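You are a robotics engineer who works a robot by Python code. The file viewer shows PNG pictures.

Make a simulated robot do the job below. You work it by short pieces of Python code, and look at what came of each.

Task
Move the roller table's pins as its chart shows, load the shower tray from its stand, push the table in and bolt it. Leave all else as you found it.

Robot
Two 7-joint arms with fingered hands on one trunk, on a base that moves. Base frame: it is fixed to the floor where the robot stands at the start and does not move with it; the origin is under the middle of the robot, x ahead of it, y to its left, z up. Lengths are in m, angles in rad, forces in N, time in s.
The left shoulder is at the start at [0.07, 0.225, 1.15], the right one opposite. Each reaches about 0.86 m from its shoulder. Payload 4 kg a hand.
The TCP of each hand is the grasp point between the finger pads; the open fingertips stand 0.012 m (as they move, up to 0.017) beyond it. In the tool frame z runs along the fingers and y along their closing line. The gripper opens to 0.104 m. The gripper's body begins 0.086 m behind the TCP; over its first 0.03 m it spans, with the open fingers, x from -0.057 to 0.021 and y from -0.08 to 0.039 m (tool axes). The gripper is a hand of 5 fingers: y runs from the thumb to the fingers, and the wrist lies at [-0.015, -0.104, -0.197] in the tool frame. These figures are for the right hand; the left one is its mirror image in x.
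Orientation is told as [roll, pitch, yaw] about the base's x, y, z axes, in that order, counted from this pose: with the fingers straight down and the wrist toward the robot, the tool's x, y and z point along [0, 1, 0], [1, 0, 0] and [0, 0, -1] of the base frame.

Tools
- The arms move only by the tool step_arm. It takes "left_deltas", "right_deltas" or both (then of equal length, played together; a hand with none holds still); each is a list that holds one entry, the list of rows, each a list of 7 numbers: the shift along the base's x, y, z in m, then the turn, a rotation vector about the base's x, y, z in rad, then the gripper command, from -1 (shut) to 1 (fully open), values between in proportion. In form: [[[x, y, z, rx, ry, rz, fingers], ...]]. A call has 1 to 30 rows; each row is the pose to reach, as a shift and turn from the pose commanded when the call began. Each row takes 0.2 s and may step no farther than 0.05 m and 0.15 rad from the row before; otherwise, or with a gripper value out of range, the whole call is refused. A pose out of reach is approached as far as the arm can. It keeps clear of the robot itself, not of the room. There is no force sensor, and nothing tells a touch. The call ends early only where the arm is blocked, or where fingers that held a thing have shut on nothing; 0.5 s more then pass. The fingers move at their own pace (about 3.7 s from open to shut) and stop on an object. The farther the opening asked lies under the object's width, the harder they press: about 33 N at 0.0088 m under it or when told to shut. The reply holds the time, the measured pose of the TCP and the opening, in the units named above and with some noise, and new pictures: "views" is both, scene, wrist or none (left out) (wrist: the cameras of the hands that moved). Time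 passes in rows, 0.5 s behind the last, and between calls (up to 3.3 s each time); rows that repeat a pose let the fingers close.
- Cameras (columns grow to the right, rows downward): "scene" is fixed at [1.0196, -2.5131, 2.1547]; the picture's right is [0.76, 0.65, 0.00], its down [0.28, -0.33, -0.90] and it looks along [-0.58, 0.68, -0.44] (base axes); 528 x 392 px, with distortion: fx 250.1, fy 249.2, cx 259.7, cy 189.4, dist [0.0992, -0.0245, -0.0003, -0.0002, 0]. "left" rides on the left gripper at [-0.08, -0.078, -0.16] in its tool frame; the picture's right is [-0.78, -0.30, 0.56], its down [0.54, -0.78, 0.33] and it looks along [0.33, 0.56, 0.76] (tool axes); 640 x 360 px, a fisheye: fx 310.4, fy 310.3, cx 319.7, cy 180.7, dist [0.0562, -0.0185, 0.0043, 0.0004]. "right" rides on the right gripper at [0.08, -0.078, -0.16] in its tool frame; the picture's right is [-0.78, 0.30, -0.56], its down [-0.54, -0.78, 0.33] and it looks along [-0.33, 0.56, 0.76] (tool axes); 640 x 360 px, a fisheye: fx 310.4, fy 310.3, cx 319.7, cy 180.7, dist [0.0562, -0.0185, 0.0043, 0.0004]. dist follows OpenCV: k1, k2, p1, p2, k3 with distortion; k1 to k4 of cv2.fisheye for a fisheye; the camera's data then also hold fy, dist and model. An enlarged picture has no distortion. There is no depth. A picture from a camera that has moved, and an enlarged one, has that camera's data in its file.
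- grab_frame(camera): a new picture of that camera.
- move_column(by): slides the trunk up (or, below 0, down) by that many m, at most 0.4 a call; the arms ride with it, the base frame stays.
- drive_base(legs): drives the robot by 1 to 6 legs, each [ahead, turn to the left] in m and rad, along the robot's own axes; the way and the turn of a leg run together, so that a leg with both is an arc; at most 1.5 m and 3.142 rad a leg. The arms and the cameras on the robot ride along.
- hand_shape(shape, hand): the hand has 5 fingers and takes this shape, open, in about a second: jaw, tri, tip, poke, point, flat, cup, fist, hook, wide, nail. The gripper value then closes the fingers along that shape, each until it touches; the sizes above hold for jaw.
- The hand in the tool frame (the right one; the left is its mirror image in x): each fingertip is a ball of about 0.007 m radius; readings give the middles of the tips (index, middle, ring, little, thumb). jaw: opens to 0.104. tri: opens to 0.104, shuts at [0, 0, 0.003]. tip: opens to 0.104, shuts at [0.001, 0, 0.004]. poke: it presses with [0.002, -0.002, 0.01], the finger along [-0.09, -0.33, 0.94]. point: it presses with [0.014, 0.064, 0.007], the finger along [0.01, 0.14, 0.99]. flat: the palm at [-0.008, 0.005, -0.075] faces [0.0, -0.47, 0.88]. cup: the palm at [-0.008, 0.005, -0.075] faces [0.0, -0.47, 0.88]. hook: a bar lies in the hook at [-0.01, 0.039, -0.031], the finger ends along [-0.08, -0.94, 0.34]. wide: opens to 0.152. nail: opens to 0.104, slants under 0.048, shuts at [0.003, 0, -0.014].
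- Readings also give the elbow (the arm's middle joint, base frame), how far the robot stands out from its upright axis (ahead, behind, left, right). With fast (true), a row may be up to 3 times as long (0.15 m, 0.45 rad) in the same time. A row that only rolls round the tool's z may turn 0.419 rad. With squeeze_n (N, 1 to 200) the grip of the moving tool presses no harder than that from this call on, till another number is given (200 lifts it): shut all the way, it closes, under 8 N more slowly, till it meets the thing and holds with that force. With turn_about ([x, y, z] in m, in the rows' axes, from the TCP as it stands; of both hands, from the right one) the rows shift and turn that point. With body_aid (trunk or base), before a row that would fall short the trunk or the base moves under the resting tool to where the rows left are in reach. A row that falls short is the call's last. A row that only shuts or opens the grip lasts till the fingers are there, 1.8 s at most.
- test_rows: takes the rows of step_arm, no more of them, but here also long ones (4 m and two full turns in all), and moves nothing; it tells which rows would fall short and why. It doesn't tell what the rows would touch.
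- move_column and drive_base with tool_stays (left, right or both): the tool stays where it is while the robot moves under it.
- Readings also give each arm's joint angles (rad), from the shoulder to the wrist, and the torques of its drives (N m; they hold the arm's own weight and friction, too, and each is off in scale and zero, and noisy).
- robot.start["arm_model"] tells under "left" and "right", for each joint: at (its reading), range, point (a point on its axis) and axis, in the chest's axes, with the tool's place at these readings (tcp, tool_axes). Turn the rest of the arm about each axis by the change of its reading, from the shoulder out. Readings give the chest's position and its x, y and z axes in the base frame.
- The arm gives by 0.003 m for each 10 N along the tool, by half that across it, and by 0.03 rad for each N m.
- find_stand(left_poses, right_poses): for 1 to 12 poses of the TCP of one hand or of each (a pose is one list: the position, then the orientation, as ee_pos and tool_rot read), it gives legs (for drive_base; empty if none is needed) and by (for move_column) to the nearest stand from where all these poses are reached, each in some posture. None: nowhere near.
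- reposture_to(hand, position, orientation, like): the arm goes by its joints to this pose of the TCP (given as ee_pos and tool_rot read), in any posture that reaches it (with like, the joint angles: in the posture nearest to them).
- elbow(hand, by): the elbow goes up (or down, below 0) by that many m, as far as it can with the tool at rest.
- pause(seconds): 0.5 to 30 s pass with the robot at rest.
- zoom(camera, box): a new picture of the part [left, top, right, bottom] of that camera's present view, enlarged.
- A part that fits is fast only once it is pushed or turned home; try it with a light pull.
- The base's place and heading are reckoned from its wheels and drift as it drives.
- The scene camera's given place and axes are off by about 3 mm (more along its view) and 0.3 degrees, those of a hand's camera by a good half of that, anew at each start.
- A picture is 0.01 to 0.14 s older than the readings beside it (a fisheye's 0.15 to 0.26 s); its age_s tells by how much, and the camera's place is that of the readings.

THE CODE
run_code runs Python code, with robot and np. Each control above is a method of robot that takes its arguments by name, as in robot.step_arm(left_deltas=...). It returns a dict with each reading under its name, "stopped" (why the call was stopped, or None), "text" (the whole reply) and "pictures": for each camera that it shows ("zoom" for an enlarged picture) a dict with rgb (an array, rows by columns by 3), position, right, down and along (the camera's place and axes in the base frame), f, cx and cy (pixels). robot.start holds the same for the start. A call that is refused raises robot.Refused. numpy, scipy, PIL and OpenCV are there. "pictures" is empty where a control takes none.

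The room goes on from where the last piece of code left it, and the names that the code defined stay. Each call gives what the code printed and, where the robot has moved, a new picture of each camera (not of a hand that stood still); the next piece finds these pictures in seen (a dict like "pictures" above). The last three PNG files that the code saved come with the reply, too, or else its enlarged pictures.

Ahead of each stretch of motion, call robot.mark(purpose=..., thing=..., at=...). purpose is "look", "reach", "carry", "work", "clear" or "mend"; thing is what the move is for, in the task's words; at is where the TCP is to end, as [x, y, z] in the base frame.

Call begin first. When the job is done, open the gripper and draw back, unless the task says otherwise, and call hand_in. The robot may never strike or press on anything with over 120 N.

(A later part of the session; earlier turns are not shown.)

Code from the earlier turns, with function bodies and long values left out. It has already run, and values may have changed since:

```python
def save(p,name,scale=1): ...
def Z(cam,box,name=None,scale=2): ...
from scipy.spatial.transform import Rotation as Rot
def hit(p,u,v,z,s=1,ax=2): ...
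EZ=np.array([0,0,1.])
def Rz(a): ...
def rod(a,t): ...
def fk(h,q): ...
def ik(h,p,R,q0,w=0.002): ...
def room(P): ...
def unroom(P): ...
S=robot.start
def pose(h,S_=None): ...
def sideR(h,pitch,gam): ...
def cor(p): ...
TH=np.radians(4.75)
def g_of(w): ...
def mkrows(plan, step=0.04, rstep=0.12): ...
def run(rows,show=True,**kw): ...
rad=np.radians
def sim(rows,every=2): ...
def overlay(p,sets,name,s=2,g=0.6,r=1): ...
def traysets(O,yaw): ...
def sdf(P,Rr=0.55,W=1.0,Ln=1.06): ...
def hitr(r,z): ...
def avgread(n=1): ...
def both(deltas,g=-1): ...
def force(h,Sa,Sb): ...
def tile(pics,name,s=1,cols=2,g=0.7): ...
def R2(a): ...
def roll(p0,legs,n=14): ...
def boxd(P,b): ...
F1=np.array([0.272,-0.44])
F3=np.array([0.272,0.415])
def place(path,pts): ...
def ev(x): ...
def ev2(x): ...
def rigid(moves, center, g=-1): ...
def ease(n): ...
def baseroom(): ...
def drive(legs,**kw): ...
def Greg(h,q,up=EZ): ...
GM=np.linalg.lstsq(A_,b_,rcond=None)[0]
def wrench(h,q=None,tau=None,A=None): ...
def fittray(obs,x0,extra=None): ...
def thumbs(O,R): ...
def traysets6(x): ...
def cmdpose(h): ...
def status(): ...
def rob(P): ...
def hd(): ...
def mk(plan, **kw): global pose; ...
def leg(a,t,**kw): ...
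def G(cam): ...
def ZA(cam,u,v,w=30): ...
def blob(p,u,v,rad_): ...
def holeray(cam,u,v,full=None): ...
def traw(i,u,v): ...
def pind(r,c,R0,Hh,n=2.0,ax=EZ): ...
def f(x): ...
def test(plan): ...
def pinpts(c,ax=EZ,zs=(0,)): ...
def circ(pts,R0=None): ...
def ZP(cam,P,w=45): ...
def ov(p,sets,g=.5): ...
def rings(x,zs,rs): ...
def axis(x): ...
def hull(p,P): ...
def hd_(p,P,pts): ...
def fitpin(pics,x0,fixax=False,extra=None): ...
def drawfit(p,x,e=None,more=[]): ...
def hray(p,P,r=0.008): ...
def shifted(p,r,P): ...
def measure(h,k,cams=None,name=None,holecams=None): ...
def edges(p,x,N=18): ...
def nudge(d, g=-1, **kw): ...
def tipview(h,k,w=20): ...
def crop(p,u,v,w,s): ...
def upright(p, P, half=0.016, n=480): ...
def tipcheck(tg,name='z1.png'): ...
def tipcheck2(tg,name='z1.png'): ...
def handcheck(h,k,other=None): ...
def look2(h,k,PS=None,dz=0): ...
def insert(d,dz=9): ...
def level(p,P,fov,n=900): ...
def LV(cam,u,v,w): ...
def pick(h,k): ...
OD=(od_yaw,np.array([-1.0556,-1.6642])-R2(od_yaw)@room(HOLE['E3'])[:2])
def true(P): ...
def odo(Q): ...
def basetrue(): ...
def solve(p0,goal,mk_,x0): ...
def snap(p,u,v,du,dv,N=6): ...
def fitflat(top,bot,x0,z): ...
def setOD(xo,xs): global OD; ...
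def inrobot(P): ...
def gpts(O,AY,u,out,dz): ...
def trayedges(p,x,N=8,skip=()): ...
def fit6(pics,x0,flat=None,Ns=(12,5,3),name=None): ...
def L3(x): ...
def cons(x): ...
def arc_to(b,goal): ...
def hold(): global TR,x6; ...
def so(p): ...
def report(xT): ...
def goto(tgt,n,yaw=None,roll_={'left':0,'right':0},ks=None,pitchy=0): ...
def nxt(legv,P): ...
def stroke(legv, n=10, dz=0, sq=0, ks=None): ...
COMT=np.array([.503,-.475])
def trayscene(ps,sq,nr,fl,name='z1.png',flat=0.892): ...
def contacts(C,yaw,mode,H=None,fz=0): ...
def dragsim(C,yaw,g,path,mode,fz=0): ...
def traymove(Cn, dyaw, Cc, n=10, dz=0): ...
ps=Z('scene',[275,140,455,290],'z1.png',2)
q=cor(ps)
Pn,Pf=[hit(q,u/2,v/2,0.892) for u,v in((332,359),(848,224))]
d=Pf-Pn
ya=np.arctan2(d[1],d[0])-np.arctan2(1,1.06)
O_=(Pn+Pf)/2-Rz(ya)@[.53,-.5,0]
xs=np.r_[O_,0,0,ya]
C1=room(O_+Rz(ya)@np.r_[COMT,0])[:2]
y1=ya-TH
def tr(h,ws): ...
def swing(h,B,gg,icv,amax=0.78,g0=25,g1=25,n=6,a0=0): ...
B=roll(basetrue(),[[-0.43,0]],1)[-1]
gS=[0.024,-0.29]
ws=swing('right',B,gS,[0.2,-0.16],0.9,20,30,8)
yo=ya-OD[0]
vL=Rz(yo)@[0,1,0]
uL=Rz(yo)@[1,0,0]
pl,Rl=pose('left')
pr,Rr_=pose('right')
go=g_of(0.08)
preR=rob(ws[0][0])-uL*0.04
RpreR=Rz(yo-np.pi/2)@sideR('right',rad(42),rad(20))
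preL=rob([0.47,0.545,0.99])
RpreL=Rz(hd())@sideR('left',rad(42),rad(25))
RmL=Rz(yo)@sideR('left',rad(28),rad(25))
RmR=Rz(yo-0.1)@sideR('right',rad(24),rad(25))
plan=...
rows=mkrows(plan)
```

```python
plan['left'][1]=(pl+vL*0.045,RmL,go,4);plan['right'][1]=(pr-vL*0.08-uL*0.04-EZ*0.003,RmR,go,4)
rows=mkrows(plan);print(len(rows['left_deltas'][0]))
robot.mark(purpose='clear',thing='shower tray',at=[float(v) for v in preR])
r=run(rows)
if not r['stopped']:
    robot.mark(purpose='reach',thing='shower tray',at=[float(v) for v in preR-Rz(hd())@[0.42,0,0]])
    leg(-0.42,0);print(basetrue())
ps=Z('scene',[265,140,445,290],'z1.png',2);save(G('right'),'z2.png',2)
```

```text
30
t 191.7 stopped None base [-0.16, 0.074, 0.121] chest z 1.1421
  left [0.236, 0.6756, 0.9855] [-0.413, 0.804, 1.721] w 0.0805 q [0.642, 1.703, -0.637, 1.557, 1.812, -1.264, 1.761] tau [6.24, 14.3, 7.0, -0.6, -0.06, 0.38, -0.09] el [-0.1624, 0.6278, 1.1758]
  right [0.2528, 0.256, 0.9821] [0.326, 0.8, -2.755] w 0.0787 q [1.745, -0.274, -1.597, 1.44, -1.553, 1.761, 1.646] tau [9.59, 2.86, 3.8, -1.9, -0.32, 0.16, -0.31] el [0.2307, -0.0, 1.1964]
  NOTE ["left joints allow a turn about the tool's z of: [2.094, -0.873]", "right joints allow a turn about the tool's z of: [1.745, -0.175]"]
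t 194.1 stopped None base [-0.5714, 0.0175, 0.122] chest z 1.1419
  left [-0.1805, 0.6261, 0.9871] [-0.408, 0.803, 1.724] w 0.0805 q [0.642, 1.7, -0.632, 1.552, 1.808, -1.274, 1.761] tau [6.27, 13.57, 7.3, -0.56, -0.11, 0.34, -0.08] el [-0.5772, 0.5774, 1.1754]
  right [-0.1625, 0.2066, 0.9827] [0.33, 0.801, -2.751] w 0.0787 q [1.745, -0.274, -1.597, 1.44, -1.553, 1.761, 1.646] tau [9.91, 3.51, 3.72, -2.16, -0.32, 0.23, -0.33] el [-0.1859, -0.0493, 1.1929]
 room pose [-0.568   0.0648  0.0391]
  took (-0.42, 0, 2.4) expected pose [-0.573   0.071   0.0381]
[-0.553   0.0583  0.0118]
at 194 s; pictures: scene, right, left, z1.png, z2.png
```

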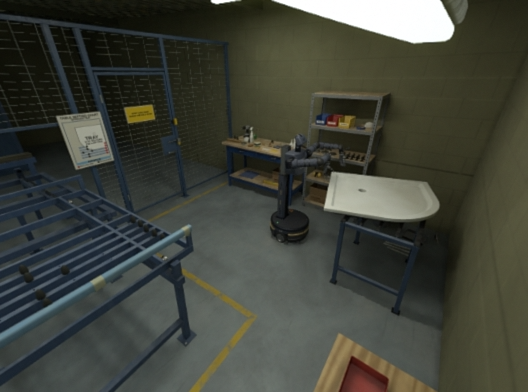

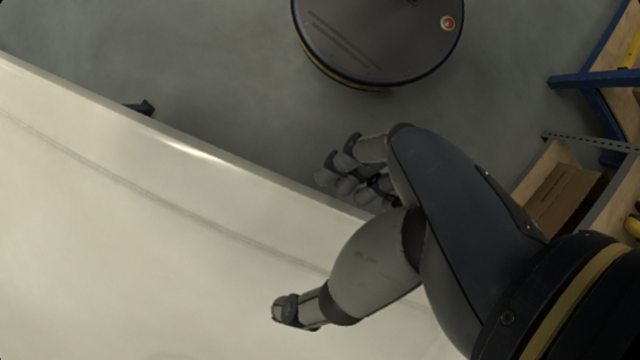

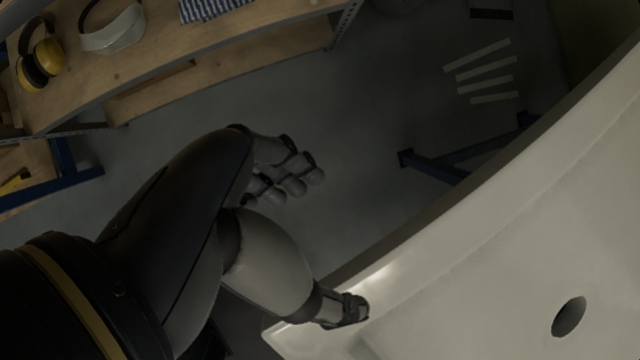

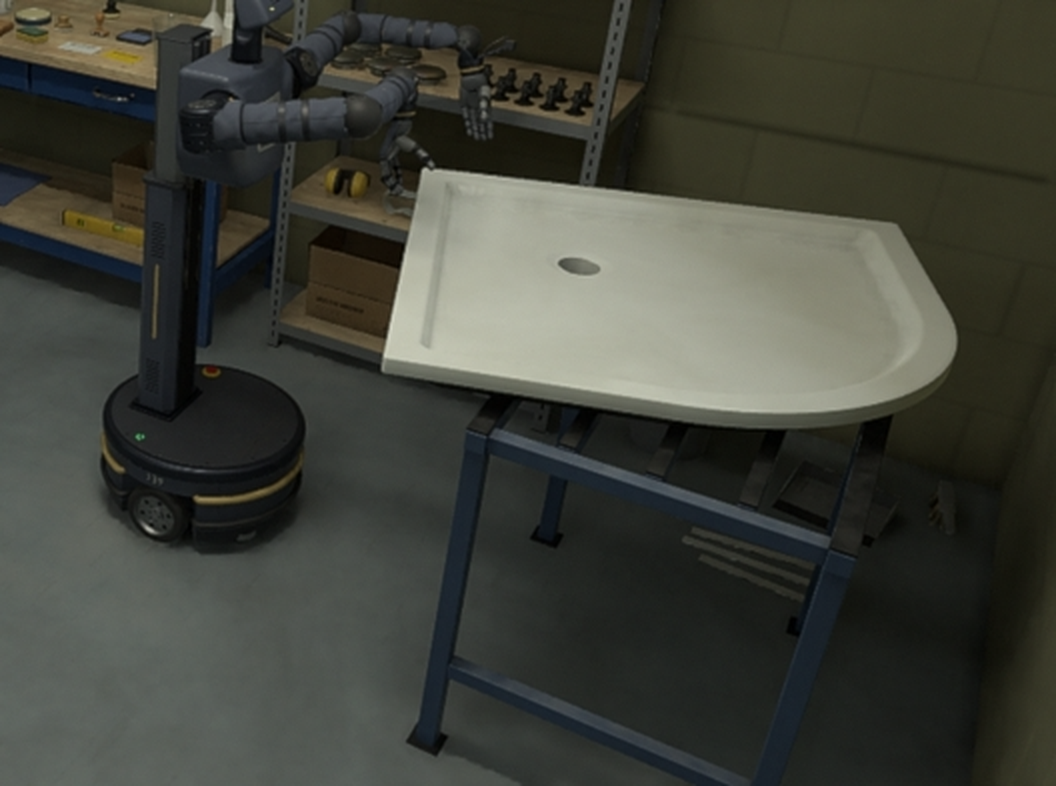

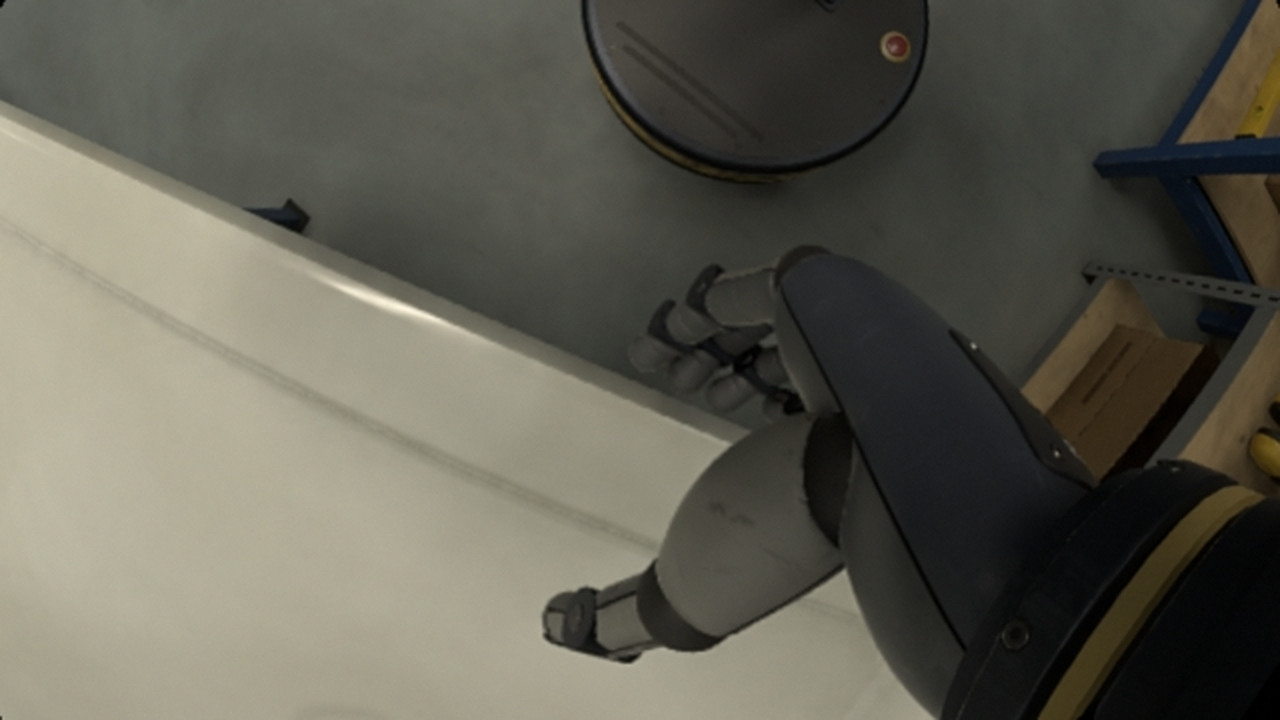

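```python
x0=np.r_[odo(room(xs[:3])),0,0,xs[5]-OD[0]]
Lg,Rg=G('left'),G('right')
x6=fit6([Lg,Rg],x0,0.892,(16,8,3),'z1.png');print(x0)
for u,v in((20,110),(400,278),(700,421)): print(Rz(-x6[5])@(hitr(snap(Rg,u/2,v/2,-.4,1),0.892)-x6[:3]))
print('corner',Rz(-x6[5])@(hit(Lg,262,334,0.892)-x6[:3]))
```

```text
tray [-0.2797  0.4934  0.892   0.      0.      0.3908] [7, 21] med 0.09
[-0.2748  0.4724  0.892   0.      0.      0.4042]
[-0.0078 -0.7306  0.    ]
[-0.008  -0.4304  0.    ]
[ 0.0009 -0.2776  0.    ]
corner [ 0.007  -0.0083  0.    ]
at 194 s; pictures: z1.png
```

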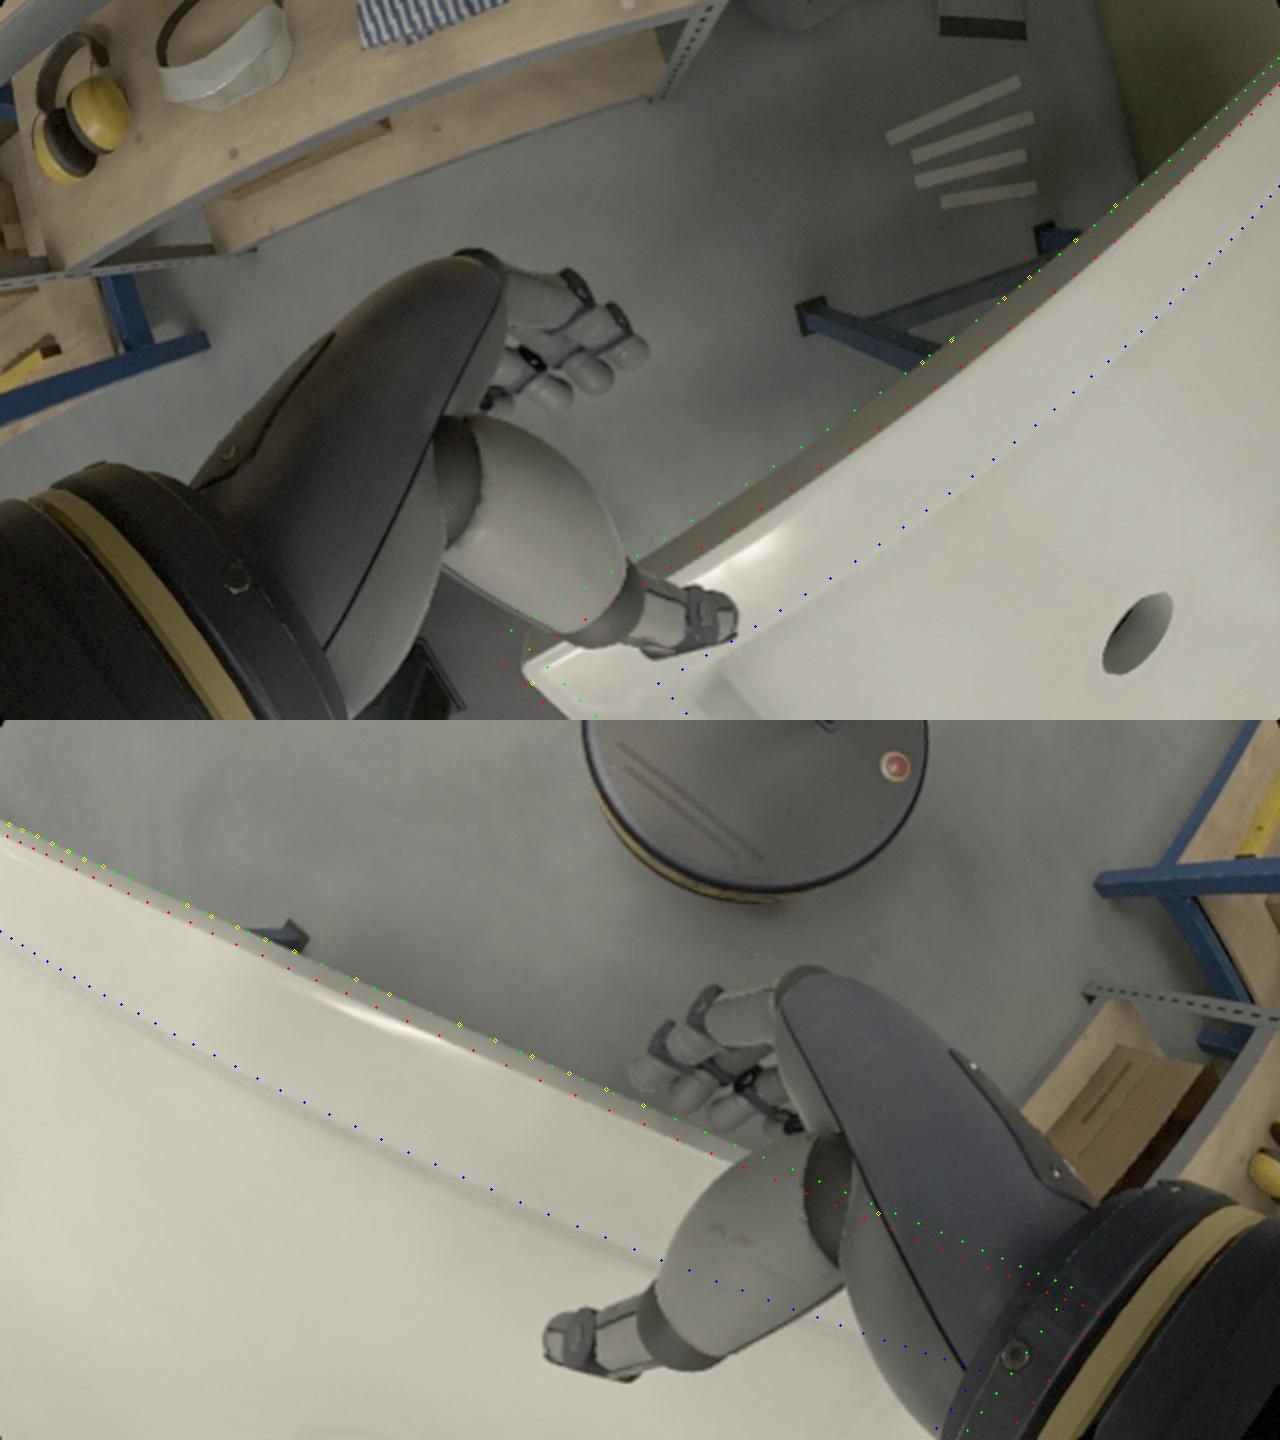

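```python
x6[:3]+=Rz(x6[5])@[0,-0.005,0];setOD([x6[0],x6[1],x6[5]],xs)
O6=x6[:3].copy();A6=Rz(x6[5]);RS=lambda p_,g_,a=0:Rz(x6[5]+a-np.pi/2)@sideR('right',rad(p_),rad(g_))
vg=-0.305;Hg=O6+A6@[0.026,vg,-0.018];ic=O6+A6@np.r_[COMT+[0.17,-0.17],0];ic[2]=Hg[2]
plan={'right':[(O6+A6@[-0.035,vg-0.005,0.003],RS(28,23),go,3),(Hg,RS(18,23),go,4)]}
sw=[(ic+Rz(a)@(Hg-ic)+EZ*0.014,RS(18,23+6*a/0.88,a),-1) for a in np.linspace(0,0.88,8)]
ok=test({'right':plan['right']+sw});print(inrobot(Hg),inrobot(sw[-1][0]))
if ok:
    rows=mk(plan);l=rows['right_deltas'][0][-1];rows['right_deltas'][0]+=[l[:6]+[-1]]*1+[l[:6]+[-1]]*2
    robot.mark(purpose='reach',thing='shower tray',at=[float(v) for v in Hg]);run(rows)
    print(S['right_fingertips'],wrench('right'))
```

```text
OD (np.float64(-0.013939685149875869), array([ 0.0211, -0.0356])) base [-0.5459  0.0371  0.0252]
['every row is in reach']
[0.4548 0.1449 0.874 ] [ 0.5938 -0.462   0.888 ]
t 200.3 stopped None base [-0.5721, 0.0227, 0.125] chest z 1.1428
  right [-0.1374, 0.2179, 0.8711] [0.475, 1.28, -2.687] w 0.0074 q [1.288, -0.314, -1.735, 1.503, -2.412, 1.84, 1.876] tau [6.67, -5.29, 3.44, 0.63, 0.88, -0.13, -0.11] el [-0.199, -0.0387, 1.0503]
  NOTE ["right joints allow a turn about the tool's z of: [1.047, 0.0]"]
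[[0.0048, 0.0092, 0.004], [-0.0093, -0.0022, 0.0], [-0.0276, 0.0015, 0.0005], [-0.0435, 0.0074, -0.0124], [0.0016, -0.03, 0.003]] [ -3.6   6.4 -10.7  -1.5  -1.5  -1. ]
at 200 s; pictures: scene, right
```

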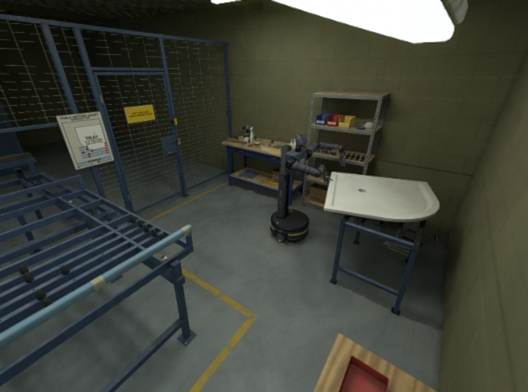

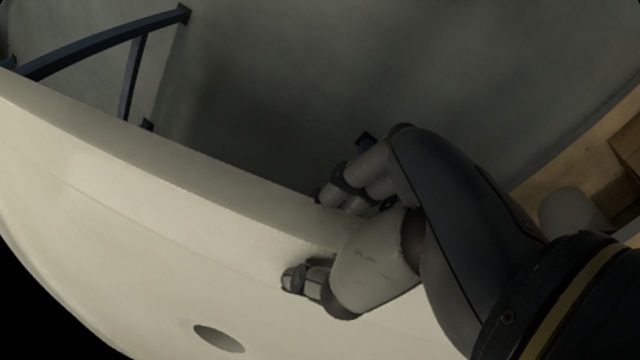

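```python
def trap(n,r=3):
    v=np.minimum(np.minimum(np.arange(1,n+1),np.arange(n,0,-1)),r+1).astype(float);return np.cumsum(v)/v.sum()
am=0.82
rr=[[0,0,0.008,0,0,0,-1],[0,0,0.016,0,0,0,-1]]
for k in trap(19):
    d=ic+Rz(am*k)@(Hg-ic)-Hg+EZ*0.017;rr.append([*map(float,d),0,0,float((am-0.08)*k),-1])
rows=dict(right_deltas=[rr]);t=robot.test_rows(**rows)['text'];print(t.split('\n')[0][:200]);assert 'every row is in reach' in t
robot.mark(purpose='work',thing='shower tray',at=[float(v) for v in Hg+rr[-1][:3]]);run(rows)
print(S['right_fingertips'],wrench('right'))
ps=Z('scene',[275,145,455,295],'z1.png',2)
```

```text
every row is in reach
t 204.9 stopped None base [-0.5721, 0.0227, 0.125] chest z 1.1422
  right [0.0367, -0.3394, 0.8769] [0.502, 1.282, -1.937] w 0.0116 q [1.681, 1.482, -2.046, 1.749, -1.447, 0.539, -0.497] tau [18.56, -3.72, 16.18, -1.26, 0.39, -6.58, -0.28] el [-0.3908, -0.5119, 1.1368]
  NOTE ["right joints allow a turn about the tool's z of: [5.061, -0.698]"]
[[0.0049, 0.0156, 0.0038], [-0.0089, 0.0024, 0.0021], [-0.0287, 0.0037, 0.0004], [-0.047, 0.014, -0.0113], [0.003, -0.0228, 0.0016]] [13.1 -0.9 13.2  1.6 -1.9  0.8]
at 205 s; pictures: scene, right, left, z1.png
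```

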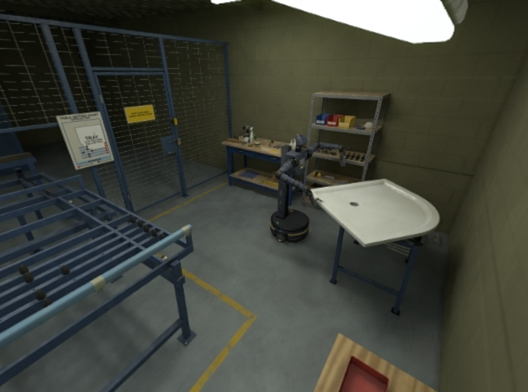

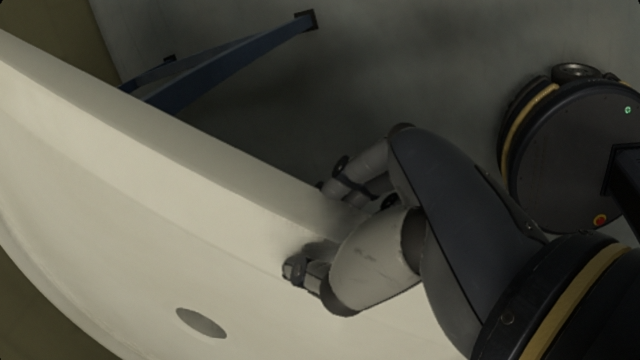

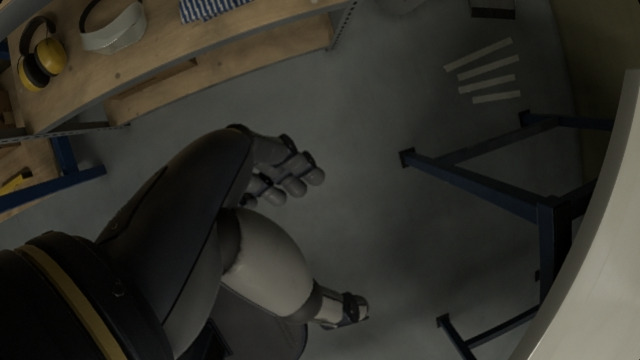

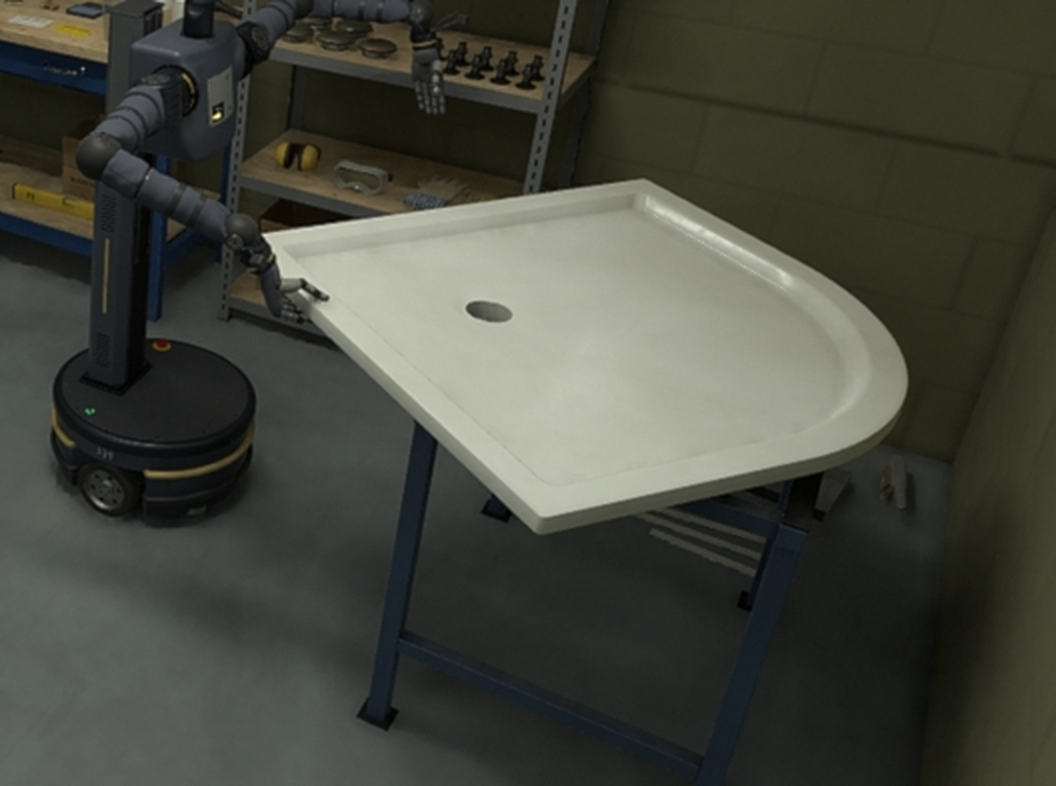

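```python
def diag(ps,nr,fl,z=0.892,name='z1.png'):
    q=cor(ps);Pn,Pf=[hit(q,u/2,v/2,z) for u,v in(nr,fl)]
    d=Pf-Pn;ya=np.arctan2(d[1],d[0])-np.arctan2(1,1.06);O_=(Pn+Pf)/2-Rz(ya)@[.53,-.5,0]
    xs=np.r_[O_,0,0,ya];overlay(q,traysets6(xs),name,2);print('diag',np.linalg.norm(d),'COM',room(O_+Rz(ya)@np.r_[COMT,0])[:2],'yaw',np.degrees(ya-TH));return xs
xs=diag(ps,(541,517),(644,179))
print(Rz(TH-xs[5])@(true(pose('right')[0])-room(xs[:3])))
for dd in (0.47,0.5,0.53):
    for uu in (0.53,0.503):
        P=room(xs[:3]+Rz(xs[5])@[uu,-0.475+dd,0])[:2];print(dd,uu,P,np.linalg.norm(P-F1[:2]),np.linalg.norm(P-F3[:2]))
print(basetrue(),F1,F3)
```

```text
diag 1.443770388563876 COM [ 0.4413 -0.0999] yaw 52.70134452462798
[ 0.0303 -0.3116 -0.0151]
0.47 0.53 [0.0838 0.2064] 0.6732350996353453 0.2809836908350706
0.47 0.503 [0.0674 0.1849] 0.6575466462867342 0.3078986754306816
0.5 0.53 [0.0599 0.2246] 0.6975895046009991 0.2850459695379753
0.5 0.503 [0.0435 0.2031] 0.682461141451574 0.31161027673443953
0.53 0.53 [0.036  0.2427] 0.7223688354835922 0.2921482072243301
0.53 0.503 [0.0197 0.2213] 0.7077703208950197 0.3181200006303592
[-0.5461  0.0424  0.0282] [ 0.272 -0.44 ] [0.272 0.415]
at 205 s; pictures: z1.png
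```

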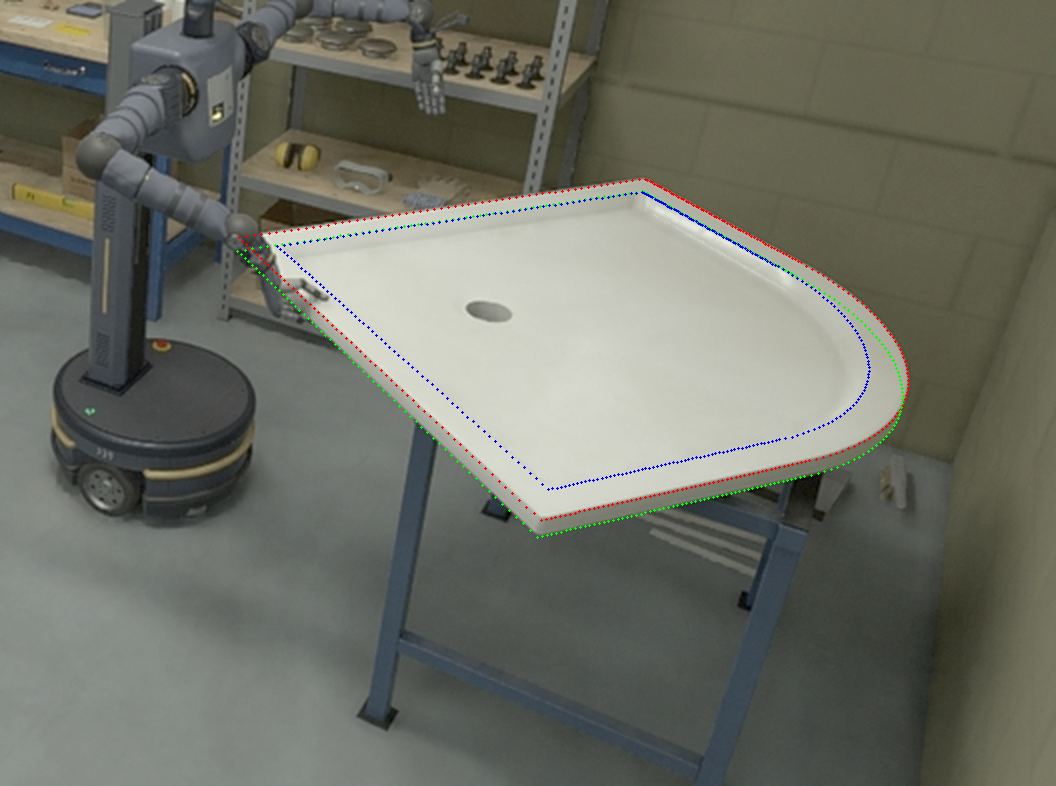

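```python
pa=Z('scene',[0,130,200,280]);qa=cor(pa)
def line(a,b,n=30): return np.array([unroom(np.array(a)*(1-k)+np.array(b)*k) for k in np.linspace(0,1,n)])
sets=[(line([x,y,0],[x,y,.65],12),(255,0,0)) for x,y in((-.55,-1.79),(-1.8,-1.79),(-2.46,-1.52),(-1.95,-1.55))]
sets+=[(line([-2.75,-1.6,0],[-2.75,.8,0]),(0,255,0)),(line([-2.37,-1.566,.841],[-.59,-1.566,.841]),(255,255,0)),(line([-2.37,-1.566,.841],[-2.37,-1.566,1.04],5),(255,255,0))]
overlay(qa,sets,'z1.png',2.4,0.6,2)
pb=Z('scene',[55,190,155,265]);overlay(cor(pb),sets,'z2.png',2.4,0.55,2)
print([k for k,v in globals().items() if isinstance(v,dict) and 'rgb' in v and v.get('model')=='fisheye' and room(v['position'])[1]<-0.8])
for k,v in list(globals().items()):
    if isinstance(v,dict) and 'rgb' in v and v.get('model')=='fisheye' and room(v['position'])[1]<-0.8: print(k,room(v['position']).round(2),room(v['along']).round(2))
```

```text
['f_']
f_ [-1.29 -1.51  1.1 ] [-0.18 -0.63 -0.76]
at 205 s; pictures: z1.png, z2.png
```

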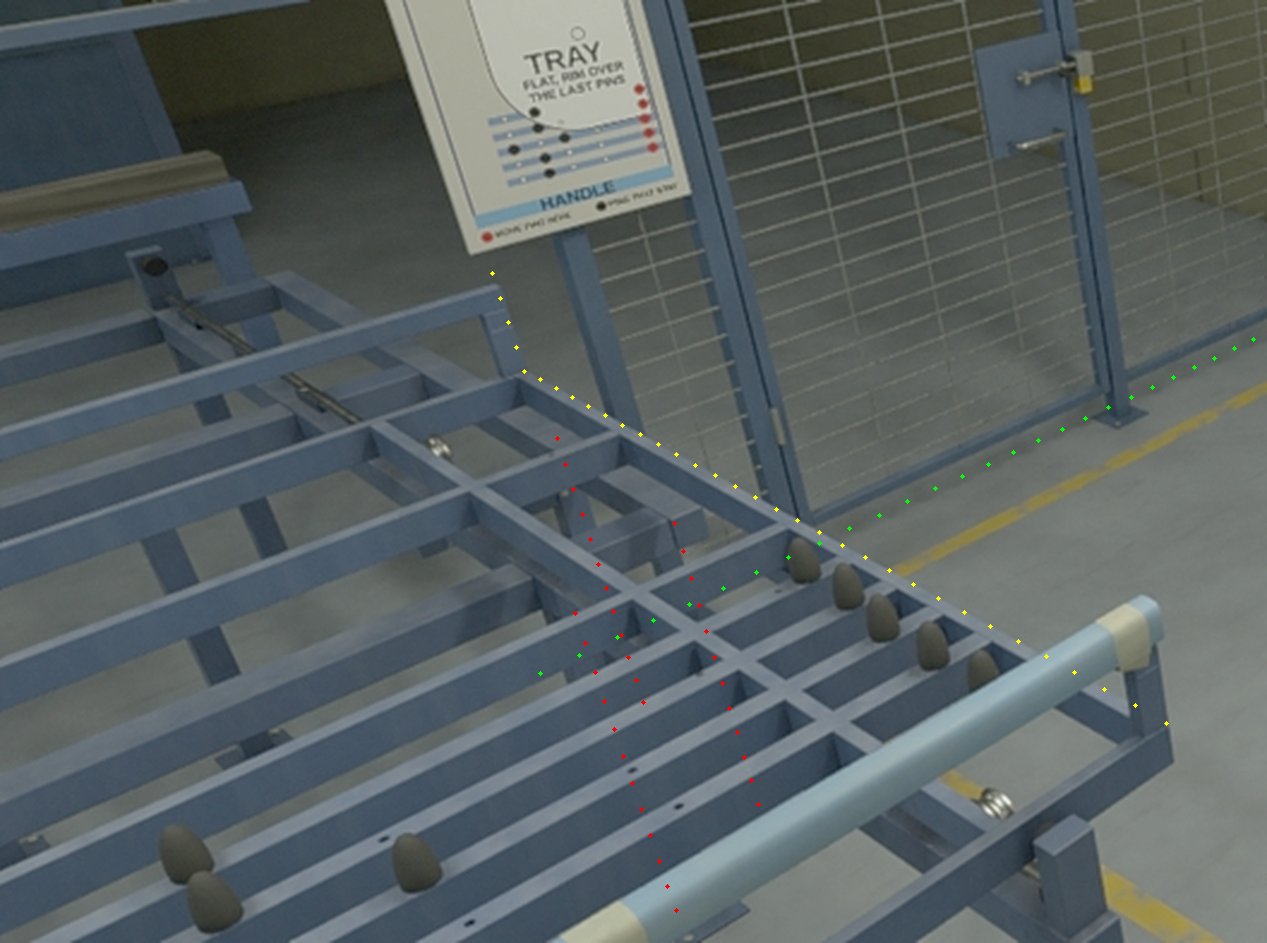

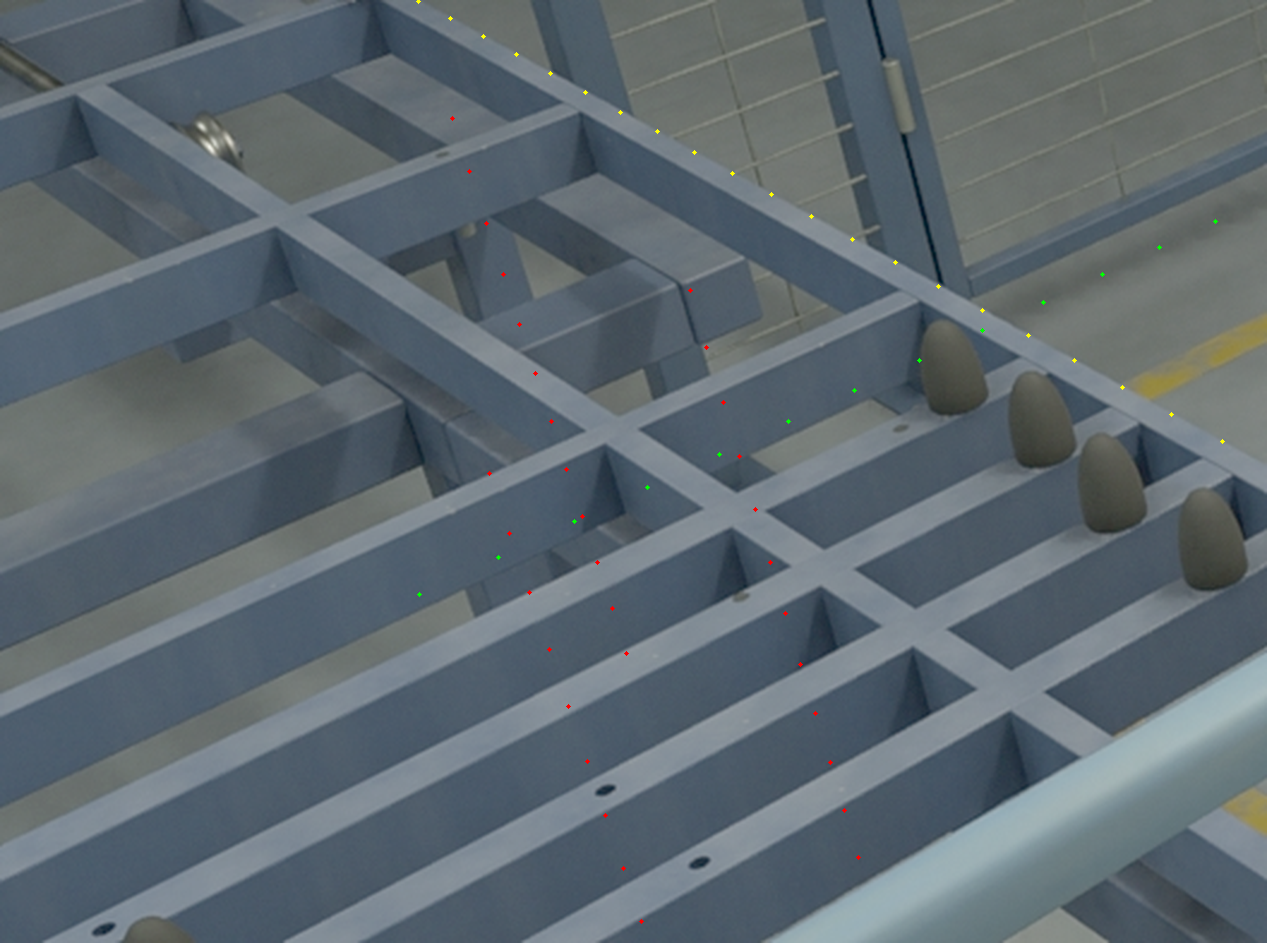

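```python
def Ry(a): return Rot.from_rotvec([0,a,0]).as_matrix()
def moment(xn,zn,tilt,cz,dg=0.512,dc=0.475,half=0.506,gam=25,W=72,show=True):
    T=Ry(-rad(tilt));M=W*(xn+(T@[dc,0,-0.055])[0]);o=[]
    for h,s,q0 in(('left',1,[0.99,1.707,-1.393,1.618,2.358,-0.934,1.508]),('right',-1,[1.15,1.745,-1.58,1.595,-0.681,0.988,-1.787])):
        P=np.array([xn,s*half,zn-cz])+T@[dg,0,-0.01];q,e=ik(h,P,T@sideR(h,rad(18),rad(gam)),np.array(q0));t1=(Greg(h,q,EZ)@GM)[0];M+=t1
        o.append((q.round(2).tolist(),round(e,3),round(t1,1),fk(h,q)[2][3].round(2).tolist()))
    if show: print((xn,zn,tilt,cz),'M',round(M,1),'tcp',P.round(3),o)
    return M
moment(0.057,0.93,0,1.14,0.534,0.503,0.476);moment(-0.018,0.93,0,1.14,0.534,0.503,0.476)
moment(-0.035,1.06,0,1.25)
for t_ in(20,25,30,35,45): moment(-0.035,0.99,t_,1.28)
p,R=pose('right');print(inrobot(p))
for d,rz in(((0.06,-0.11),0.05),((0.07,-0.13),0.05),((0.07,-0.15),0.0),((0.08,-0.17),0.0),((0.1,-0.16),0.0),((0.09,-0.14),0.05)):
    print(d,rz,robot.test_rows(right_deltas=[[[*map(float,Rz(hd())@[*d,0]),0,0,rz,-1]]])['text'].split('\n')[0][:120],dragsim([0.441,-0.1],rad(52.7),[0.03,-0.31],[np.array([0.441,-0.1])+R2(rad(52.7))@([0.03,-0.31]-COMT)+np.array(d)*k for k in(.25,.5,.75,1)],'ends',0.25)[-1].round(3))
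```

```text
(0.057, 0.93, 0, 1.14) M 62.3 tcp [ 0.591 -0.476 -0.22 ] [([1.29, 1.23, -1.38, 1.04, 2.16, -1.24, 1.61], np.float64(0.0), np.float64(11.0), [0.2, 0.53, -0.03]), ([1.42, 1.23, -1.58, 1.04, -0.9, 1.21, -1.56], np.float64(0.0), np.float64(11.0), [0.2, -0.53, -0.02])]
(-0.018, 0.93, 0, 1.14) M 49.5 tcp [ 0.516 -0.476 -0.22 ] [([1.14, 1.48, -1.31, 1.36, 2.2, -1.16, 1.64], np.float64(0.0), np.float64(7.3), [0.12, 0.55, -0.02]), ([1.31, 1.48, -1.49, 1.36, -0.92, 1.14, -1.51], np.float64(0.0), np.float64(7.3), [0.12, -0.55, -0.01])]
(-0.035, 1.06, 0, 1.25) M 42.8 tcp [ 0.477 -0.506 -0.2  ] [([1.11, 1.59, -1.27, 1.38, 2.25, -1.22, 1.57], np.float64(0.0), np.float64(5.6), [0.08, 0.56, -0.0]), ([1.28, 1.59, -1.43, 1.38, -0.9, 1.22, -1.57], np.float64(0.0), np.float64(5.6), [0.08, -0.56, -0.0])]
(-0.035, 0.99, 20, 1.28) M 35.0 tcp [ 0.45  -0.506 -0.124] [([1.16, 1.83, -1.32, 1.6, 2.51, -0.99, 1.29], np.float64(0.0), np.float64(2.0), [0.01, 0.55, 0.03]), ([1.28, 1.82, -1.41, 1.6, -0.68, 1.01, -1.82], np.float64(0.0), np.float64(2.0), [0.01, -0.55, 0.02])]
(-0.035, 0.99, 25, 1.28) M 31.7 tcp [ 0.433 -0.506 -0.083] [([1.23, 1.91, -1.31, 1.65, 2.55, -1.0, 1.27], np.float64(0.0), np.float64(0.8), [-0.01, 0.54, 0.04]), ([1.32, 1.9, -1.37, 1.65, -0.64, 1.02, -1.84], np.float64(0.0), np.float64(0.7), [-0.01, -0.54, 0.03])]
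(-0.035, 0.99, 30, 1.28) M 28.0 tcp [ 0.413 -0.506 -0.043] [([1.3, 1.99, -1.3, 1.7, 2.59, -1.02, 1.24], np.float64(0.0), np.float64(-0.5), [-0.04, 0.53, 0.04]), ([1.37, 1.98, -1.34, 1.7, -0.6, 1.04, -1.87], np.float64(0.0), np.float64(-0.5), [-0.04, -0.54, 0.03])]
(-0.035, 0.99, 35, 1.28) M 24.2 tcp [ 0.39  -0.506 -0.005] [([1.38, 2.06, -1.28, 1.73, 2.62, -1.05, 1.23], np.float64(0.0), np.float64(-1.8), [-0.06, 0.53, 0.03]), ([1.43, 2.05, -1.31, 1.73, -0.55, 1.06, -1.89], np.float64(0.0), np.float64(-1.8), [-0.06, -0.53, 0.02])]
(-0.035, 0.99, 45, 1.28) M 16.0 tcp [ 0.334 -0.506  0.065] [([1.53, 2.2, -1.24, 1.78, 2.69, -1.13, 1.2], np.float64(0.0), np.float64(-4.3), [-0.11, 0.5, 0.01]), ([1.55, 2.19, -1.24, 1.78, -0.46, 1.13, -1.93], np.float64(0.0), np.float64(-4.2), [-0.11, -0.5, 0.01])]
[ 0.5589 -0.4352  0.8769]
(0.06, -0.11) 0.05 every row is in reach [ 0.083 -0.486  0.459 -0.155 60.571 -0.246 -0.258]
(0.07, -0.13) 0.05 every row is in reach [ 0.093 -0.506  0.461 -0.166 62.023 -0.273 -0.241]
(0.07, -0.15) 0.0 every row is in reach [ 0.093 -0.526  0.454 -0.178 63.205 -0.425 -0.127]
(0.08, -0.17) 0.0 every row is in reach [ 0.103 -0.546  0.455 -0.19  64.643 -0.438 -0.115]
(0.1, -0.16) 0.0 every row is in reach [ 0.123 -0.536  0.475 -0.18  64.545 -0.262 -0.245]
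(0.09, -0.14) 0.05 every row is in reach [ 0.113 -0.516  0.474 -0.169 63.133 -0.233 -0.262]
at 205 s; pictures: scene
```

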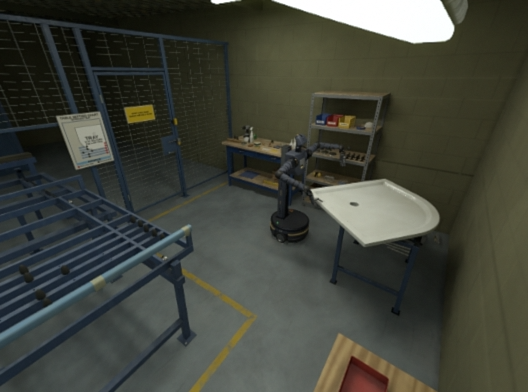

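```python
d=Rz(hd())@[0.08,-0.16,0]
rr=[[*map(float,d*k),0,0,0.03*k,-1] for k in trap(8,2)]
rr.append([*map(float,d-EZ*0.010),0,0,0.03,-1]);rr.append([*map(float,d-EZ*0.010),0,0,0.03,go])
rows=dict(right_deltas=[rr]);t=robot.test_rows(**rows)['text'];assert 'every row is in reach' in t,t[:200]
robot.mark(purpose='work',thing='shower tray',at=[float(v) for v in pose('right')[0]+d]);run(rows)
ps=Z('scene',[275,145,455,295],'z1.png',2)
```

```text
t 209.0 stopped None base [-0.5721, 0.0227, 0.125] chest z 1.1431
  right [0.1456, -0.4849, 0.8785] [0.424, 1.252, -1.964] w 0.0784 q [1.442, 1.068, -1.854, 0.63, -0.654, 0.977, -1.44] tau [9.9, 3.01, 2.26, -2.58, 0.23, -0.38, -0.17] el [-0.269, -0.4482, 1.1163]
  NOTE ["right joints allow a turn about the tool's z of: [0.175, -1.047]"]
at 209 s; pictures: scene, right, z1.png
```

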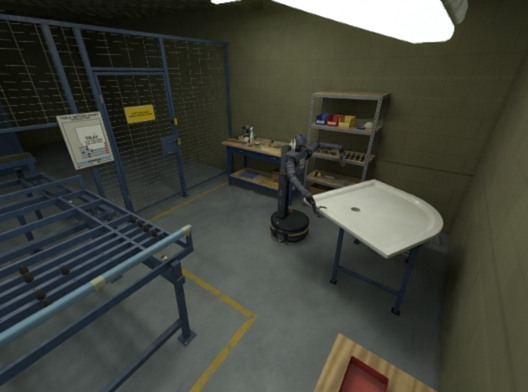

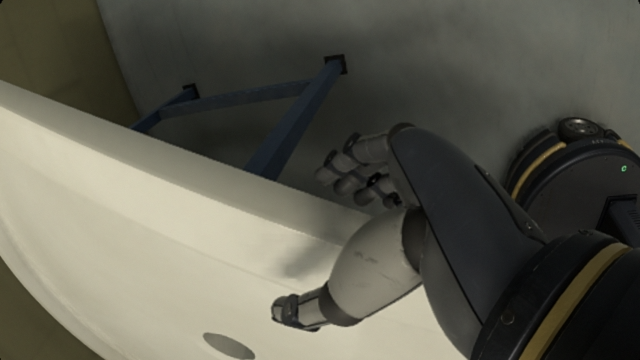

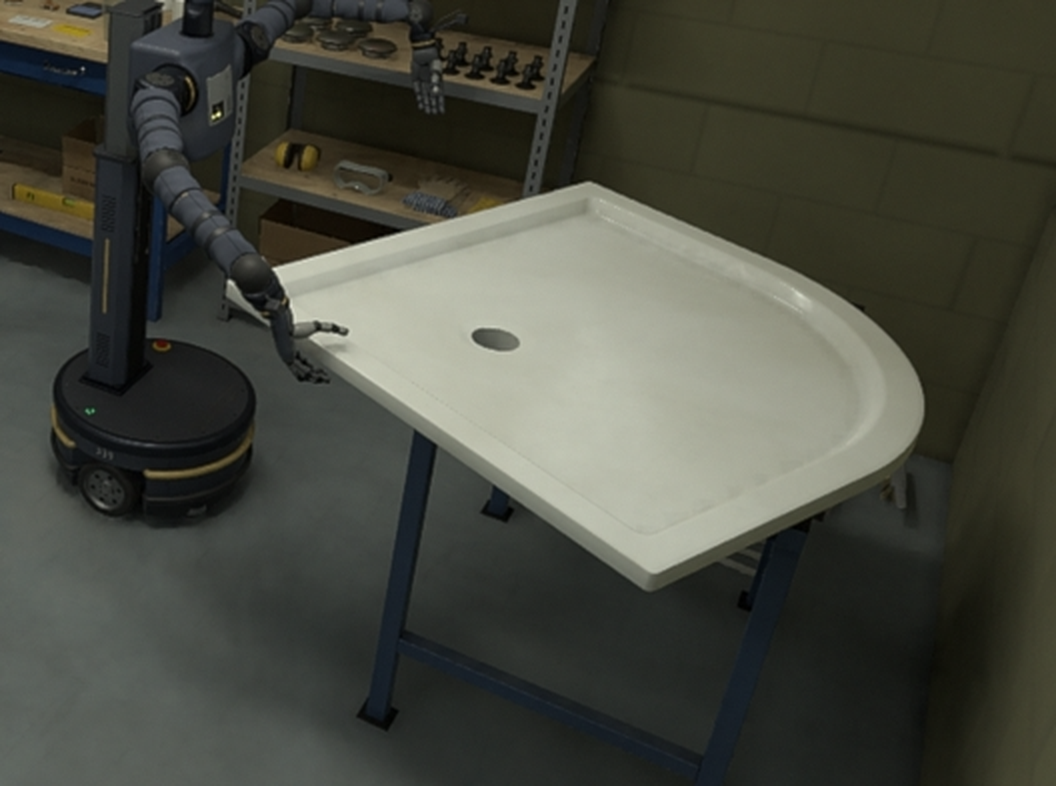

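```python
xs=diag(ps,(651,574),(589,181))
yt=xs[5]-TH;Ot=room(xs[:3])
goal=np.r_[(Ot+Rz(yt)@[0.525,0.02,0])[:2],yt-np.pi/2];print('goal',goal,np.linalg.norm(goal[:2]-F1),np.linalg.norm(goal[:2]-F3),'from',basetrue())
for a2 in (0.12,0.2,0.3):
    lg=solve(basetrue(),goal,lambda x:[[x[0],x[1]],[a2,x[2]]],[.4,.1,-.6]);path=roll(basetrue(),lg)
    col=place(path,np.array([[-.062,.09],[-.062,-.09]])).reshape(-1,2)
    print(np.round(lg,3).tolist(),'column gap',min(sdf(Rz(-yt)@(np.r_[c,0.892]-Ot)) for c in col))
pr,Rr_=pose('right');yo=xs[5]-OD[0];uL=Rz(yo)@[1,0,0];vL=Rz(yo)@[0,1,0]
preR=rob([0.5,-0.545,0.99]);RpreR=Rz(hd())@sideR('right',rad(42),rad(25))
plan={'right':[(pr-uL*0.06+vL*0.03+EZ*0.003,Rz(yo-np.pi/2)@sideR('right',rad(26),rad(26)),go,3),(pr-uL*0.07+vL*0.085+EZ*0.075,Rz(yo-np.pi/2)@sideR('right',rad(38),rad(12)),go,3),(preR,RpreR,go,3)]}
rows=mk(plan);print(robot.test_rows(**rows)['text'].split('\n')[0])
for r_ in rows['right_deltas'][0]:
    T_=pr+r_[:3]+np.array(S['right_fingertips'])@(Rot.from_rotvec(r_[3:6]).as_matrix()@Rr_).T
    T_=np.array([Rz(-yt)@(true(t)-Ot) for t in T_]);print(T_[[0,2,4]][:,[0,2]].round(3).tolist())
```

```text
diag 1.450076776176622 COM [ 0.473  -0.1707] yaw 63.38942861004023
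goal [ 0.0403  0.0707 -0.4644] 0.5608092771081451 0.4149681434824811 from [-0.5461  0.0424  0.0282]
[[0.472, 0.138], [0.12, -0.631]] column gap 0.08200000000184456
[[0.396, 0.203], [0.2, -0.696]] column gap 0.08200000000011685
[[0.3, 0.284], [0.3, -0.776]] column gap 0.08199999838294085
every row is in reach
[[-0.02, -0.058], [-0.009, -0.062], [0.015, 0.031]]
[[-0.043, -0.057], [-0.032, -0.062], [-0.004, 0.03]]
[[-0.056, -0.055], [-0.046, -0.061], [-0.014, 0.03]]
[[-0.064, -0.039], [-0.056, -0.044], [-0.016, 0.043]]
[[-0.069, -0.007], [-0.064, -0.011], [-0.016, 0.072]]
[[-0.073, 0.021], [-0.07, 0.018], [-0.015, 0.096]]
[[-0.067, 0.037], [-0.068, 0.032], [-0.01, 0.111]]
[[-0.051, 0.05], [-0.055, 0.044], [0.005, 0.123]]
[[-0.028, 0.06], [-0.036, 0.052], [0.025, 0.13]]
at 209 s; pictures: scene, z1.png
```

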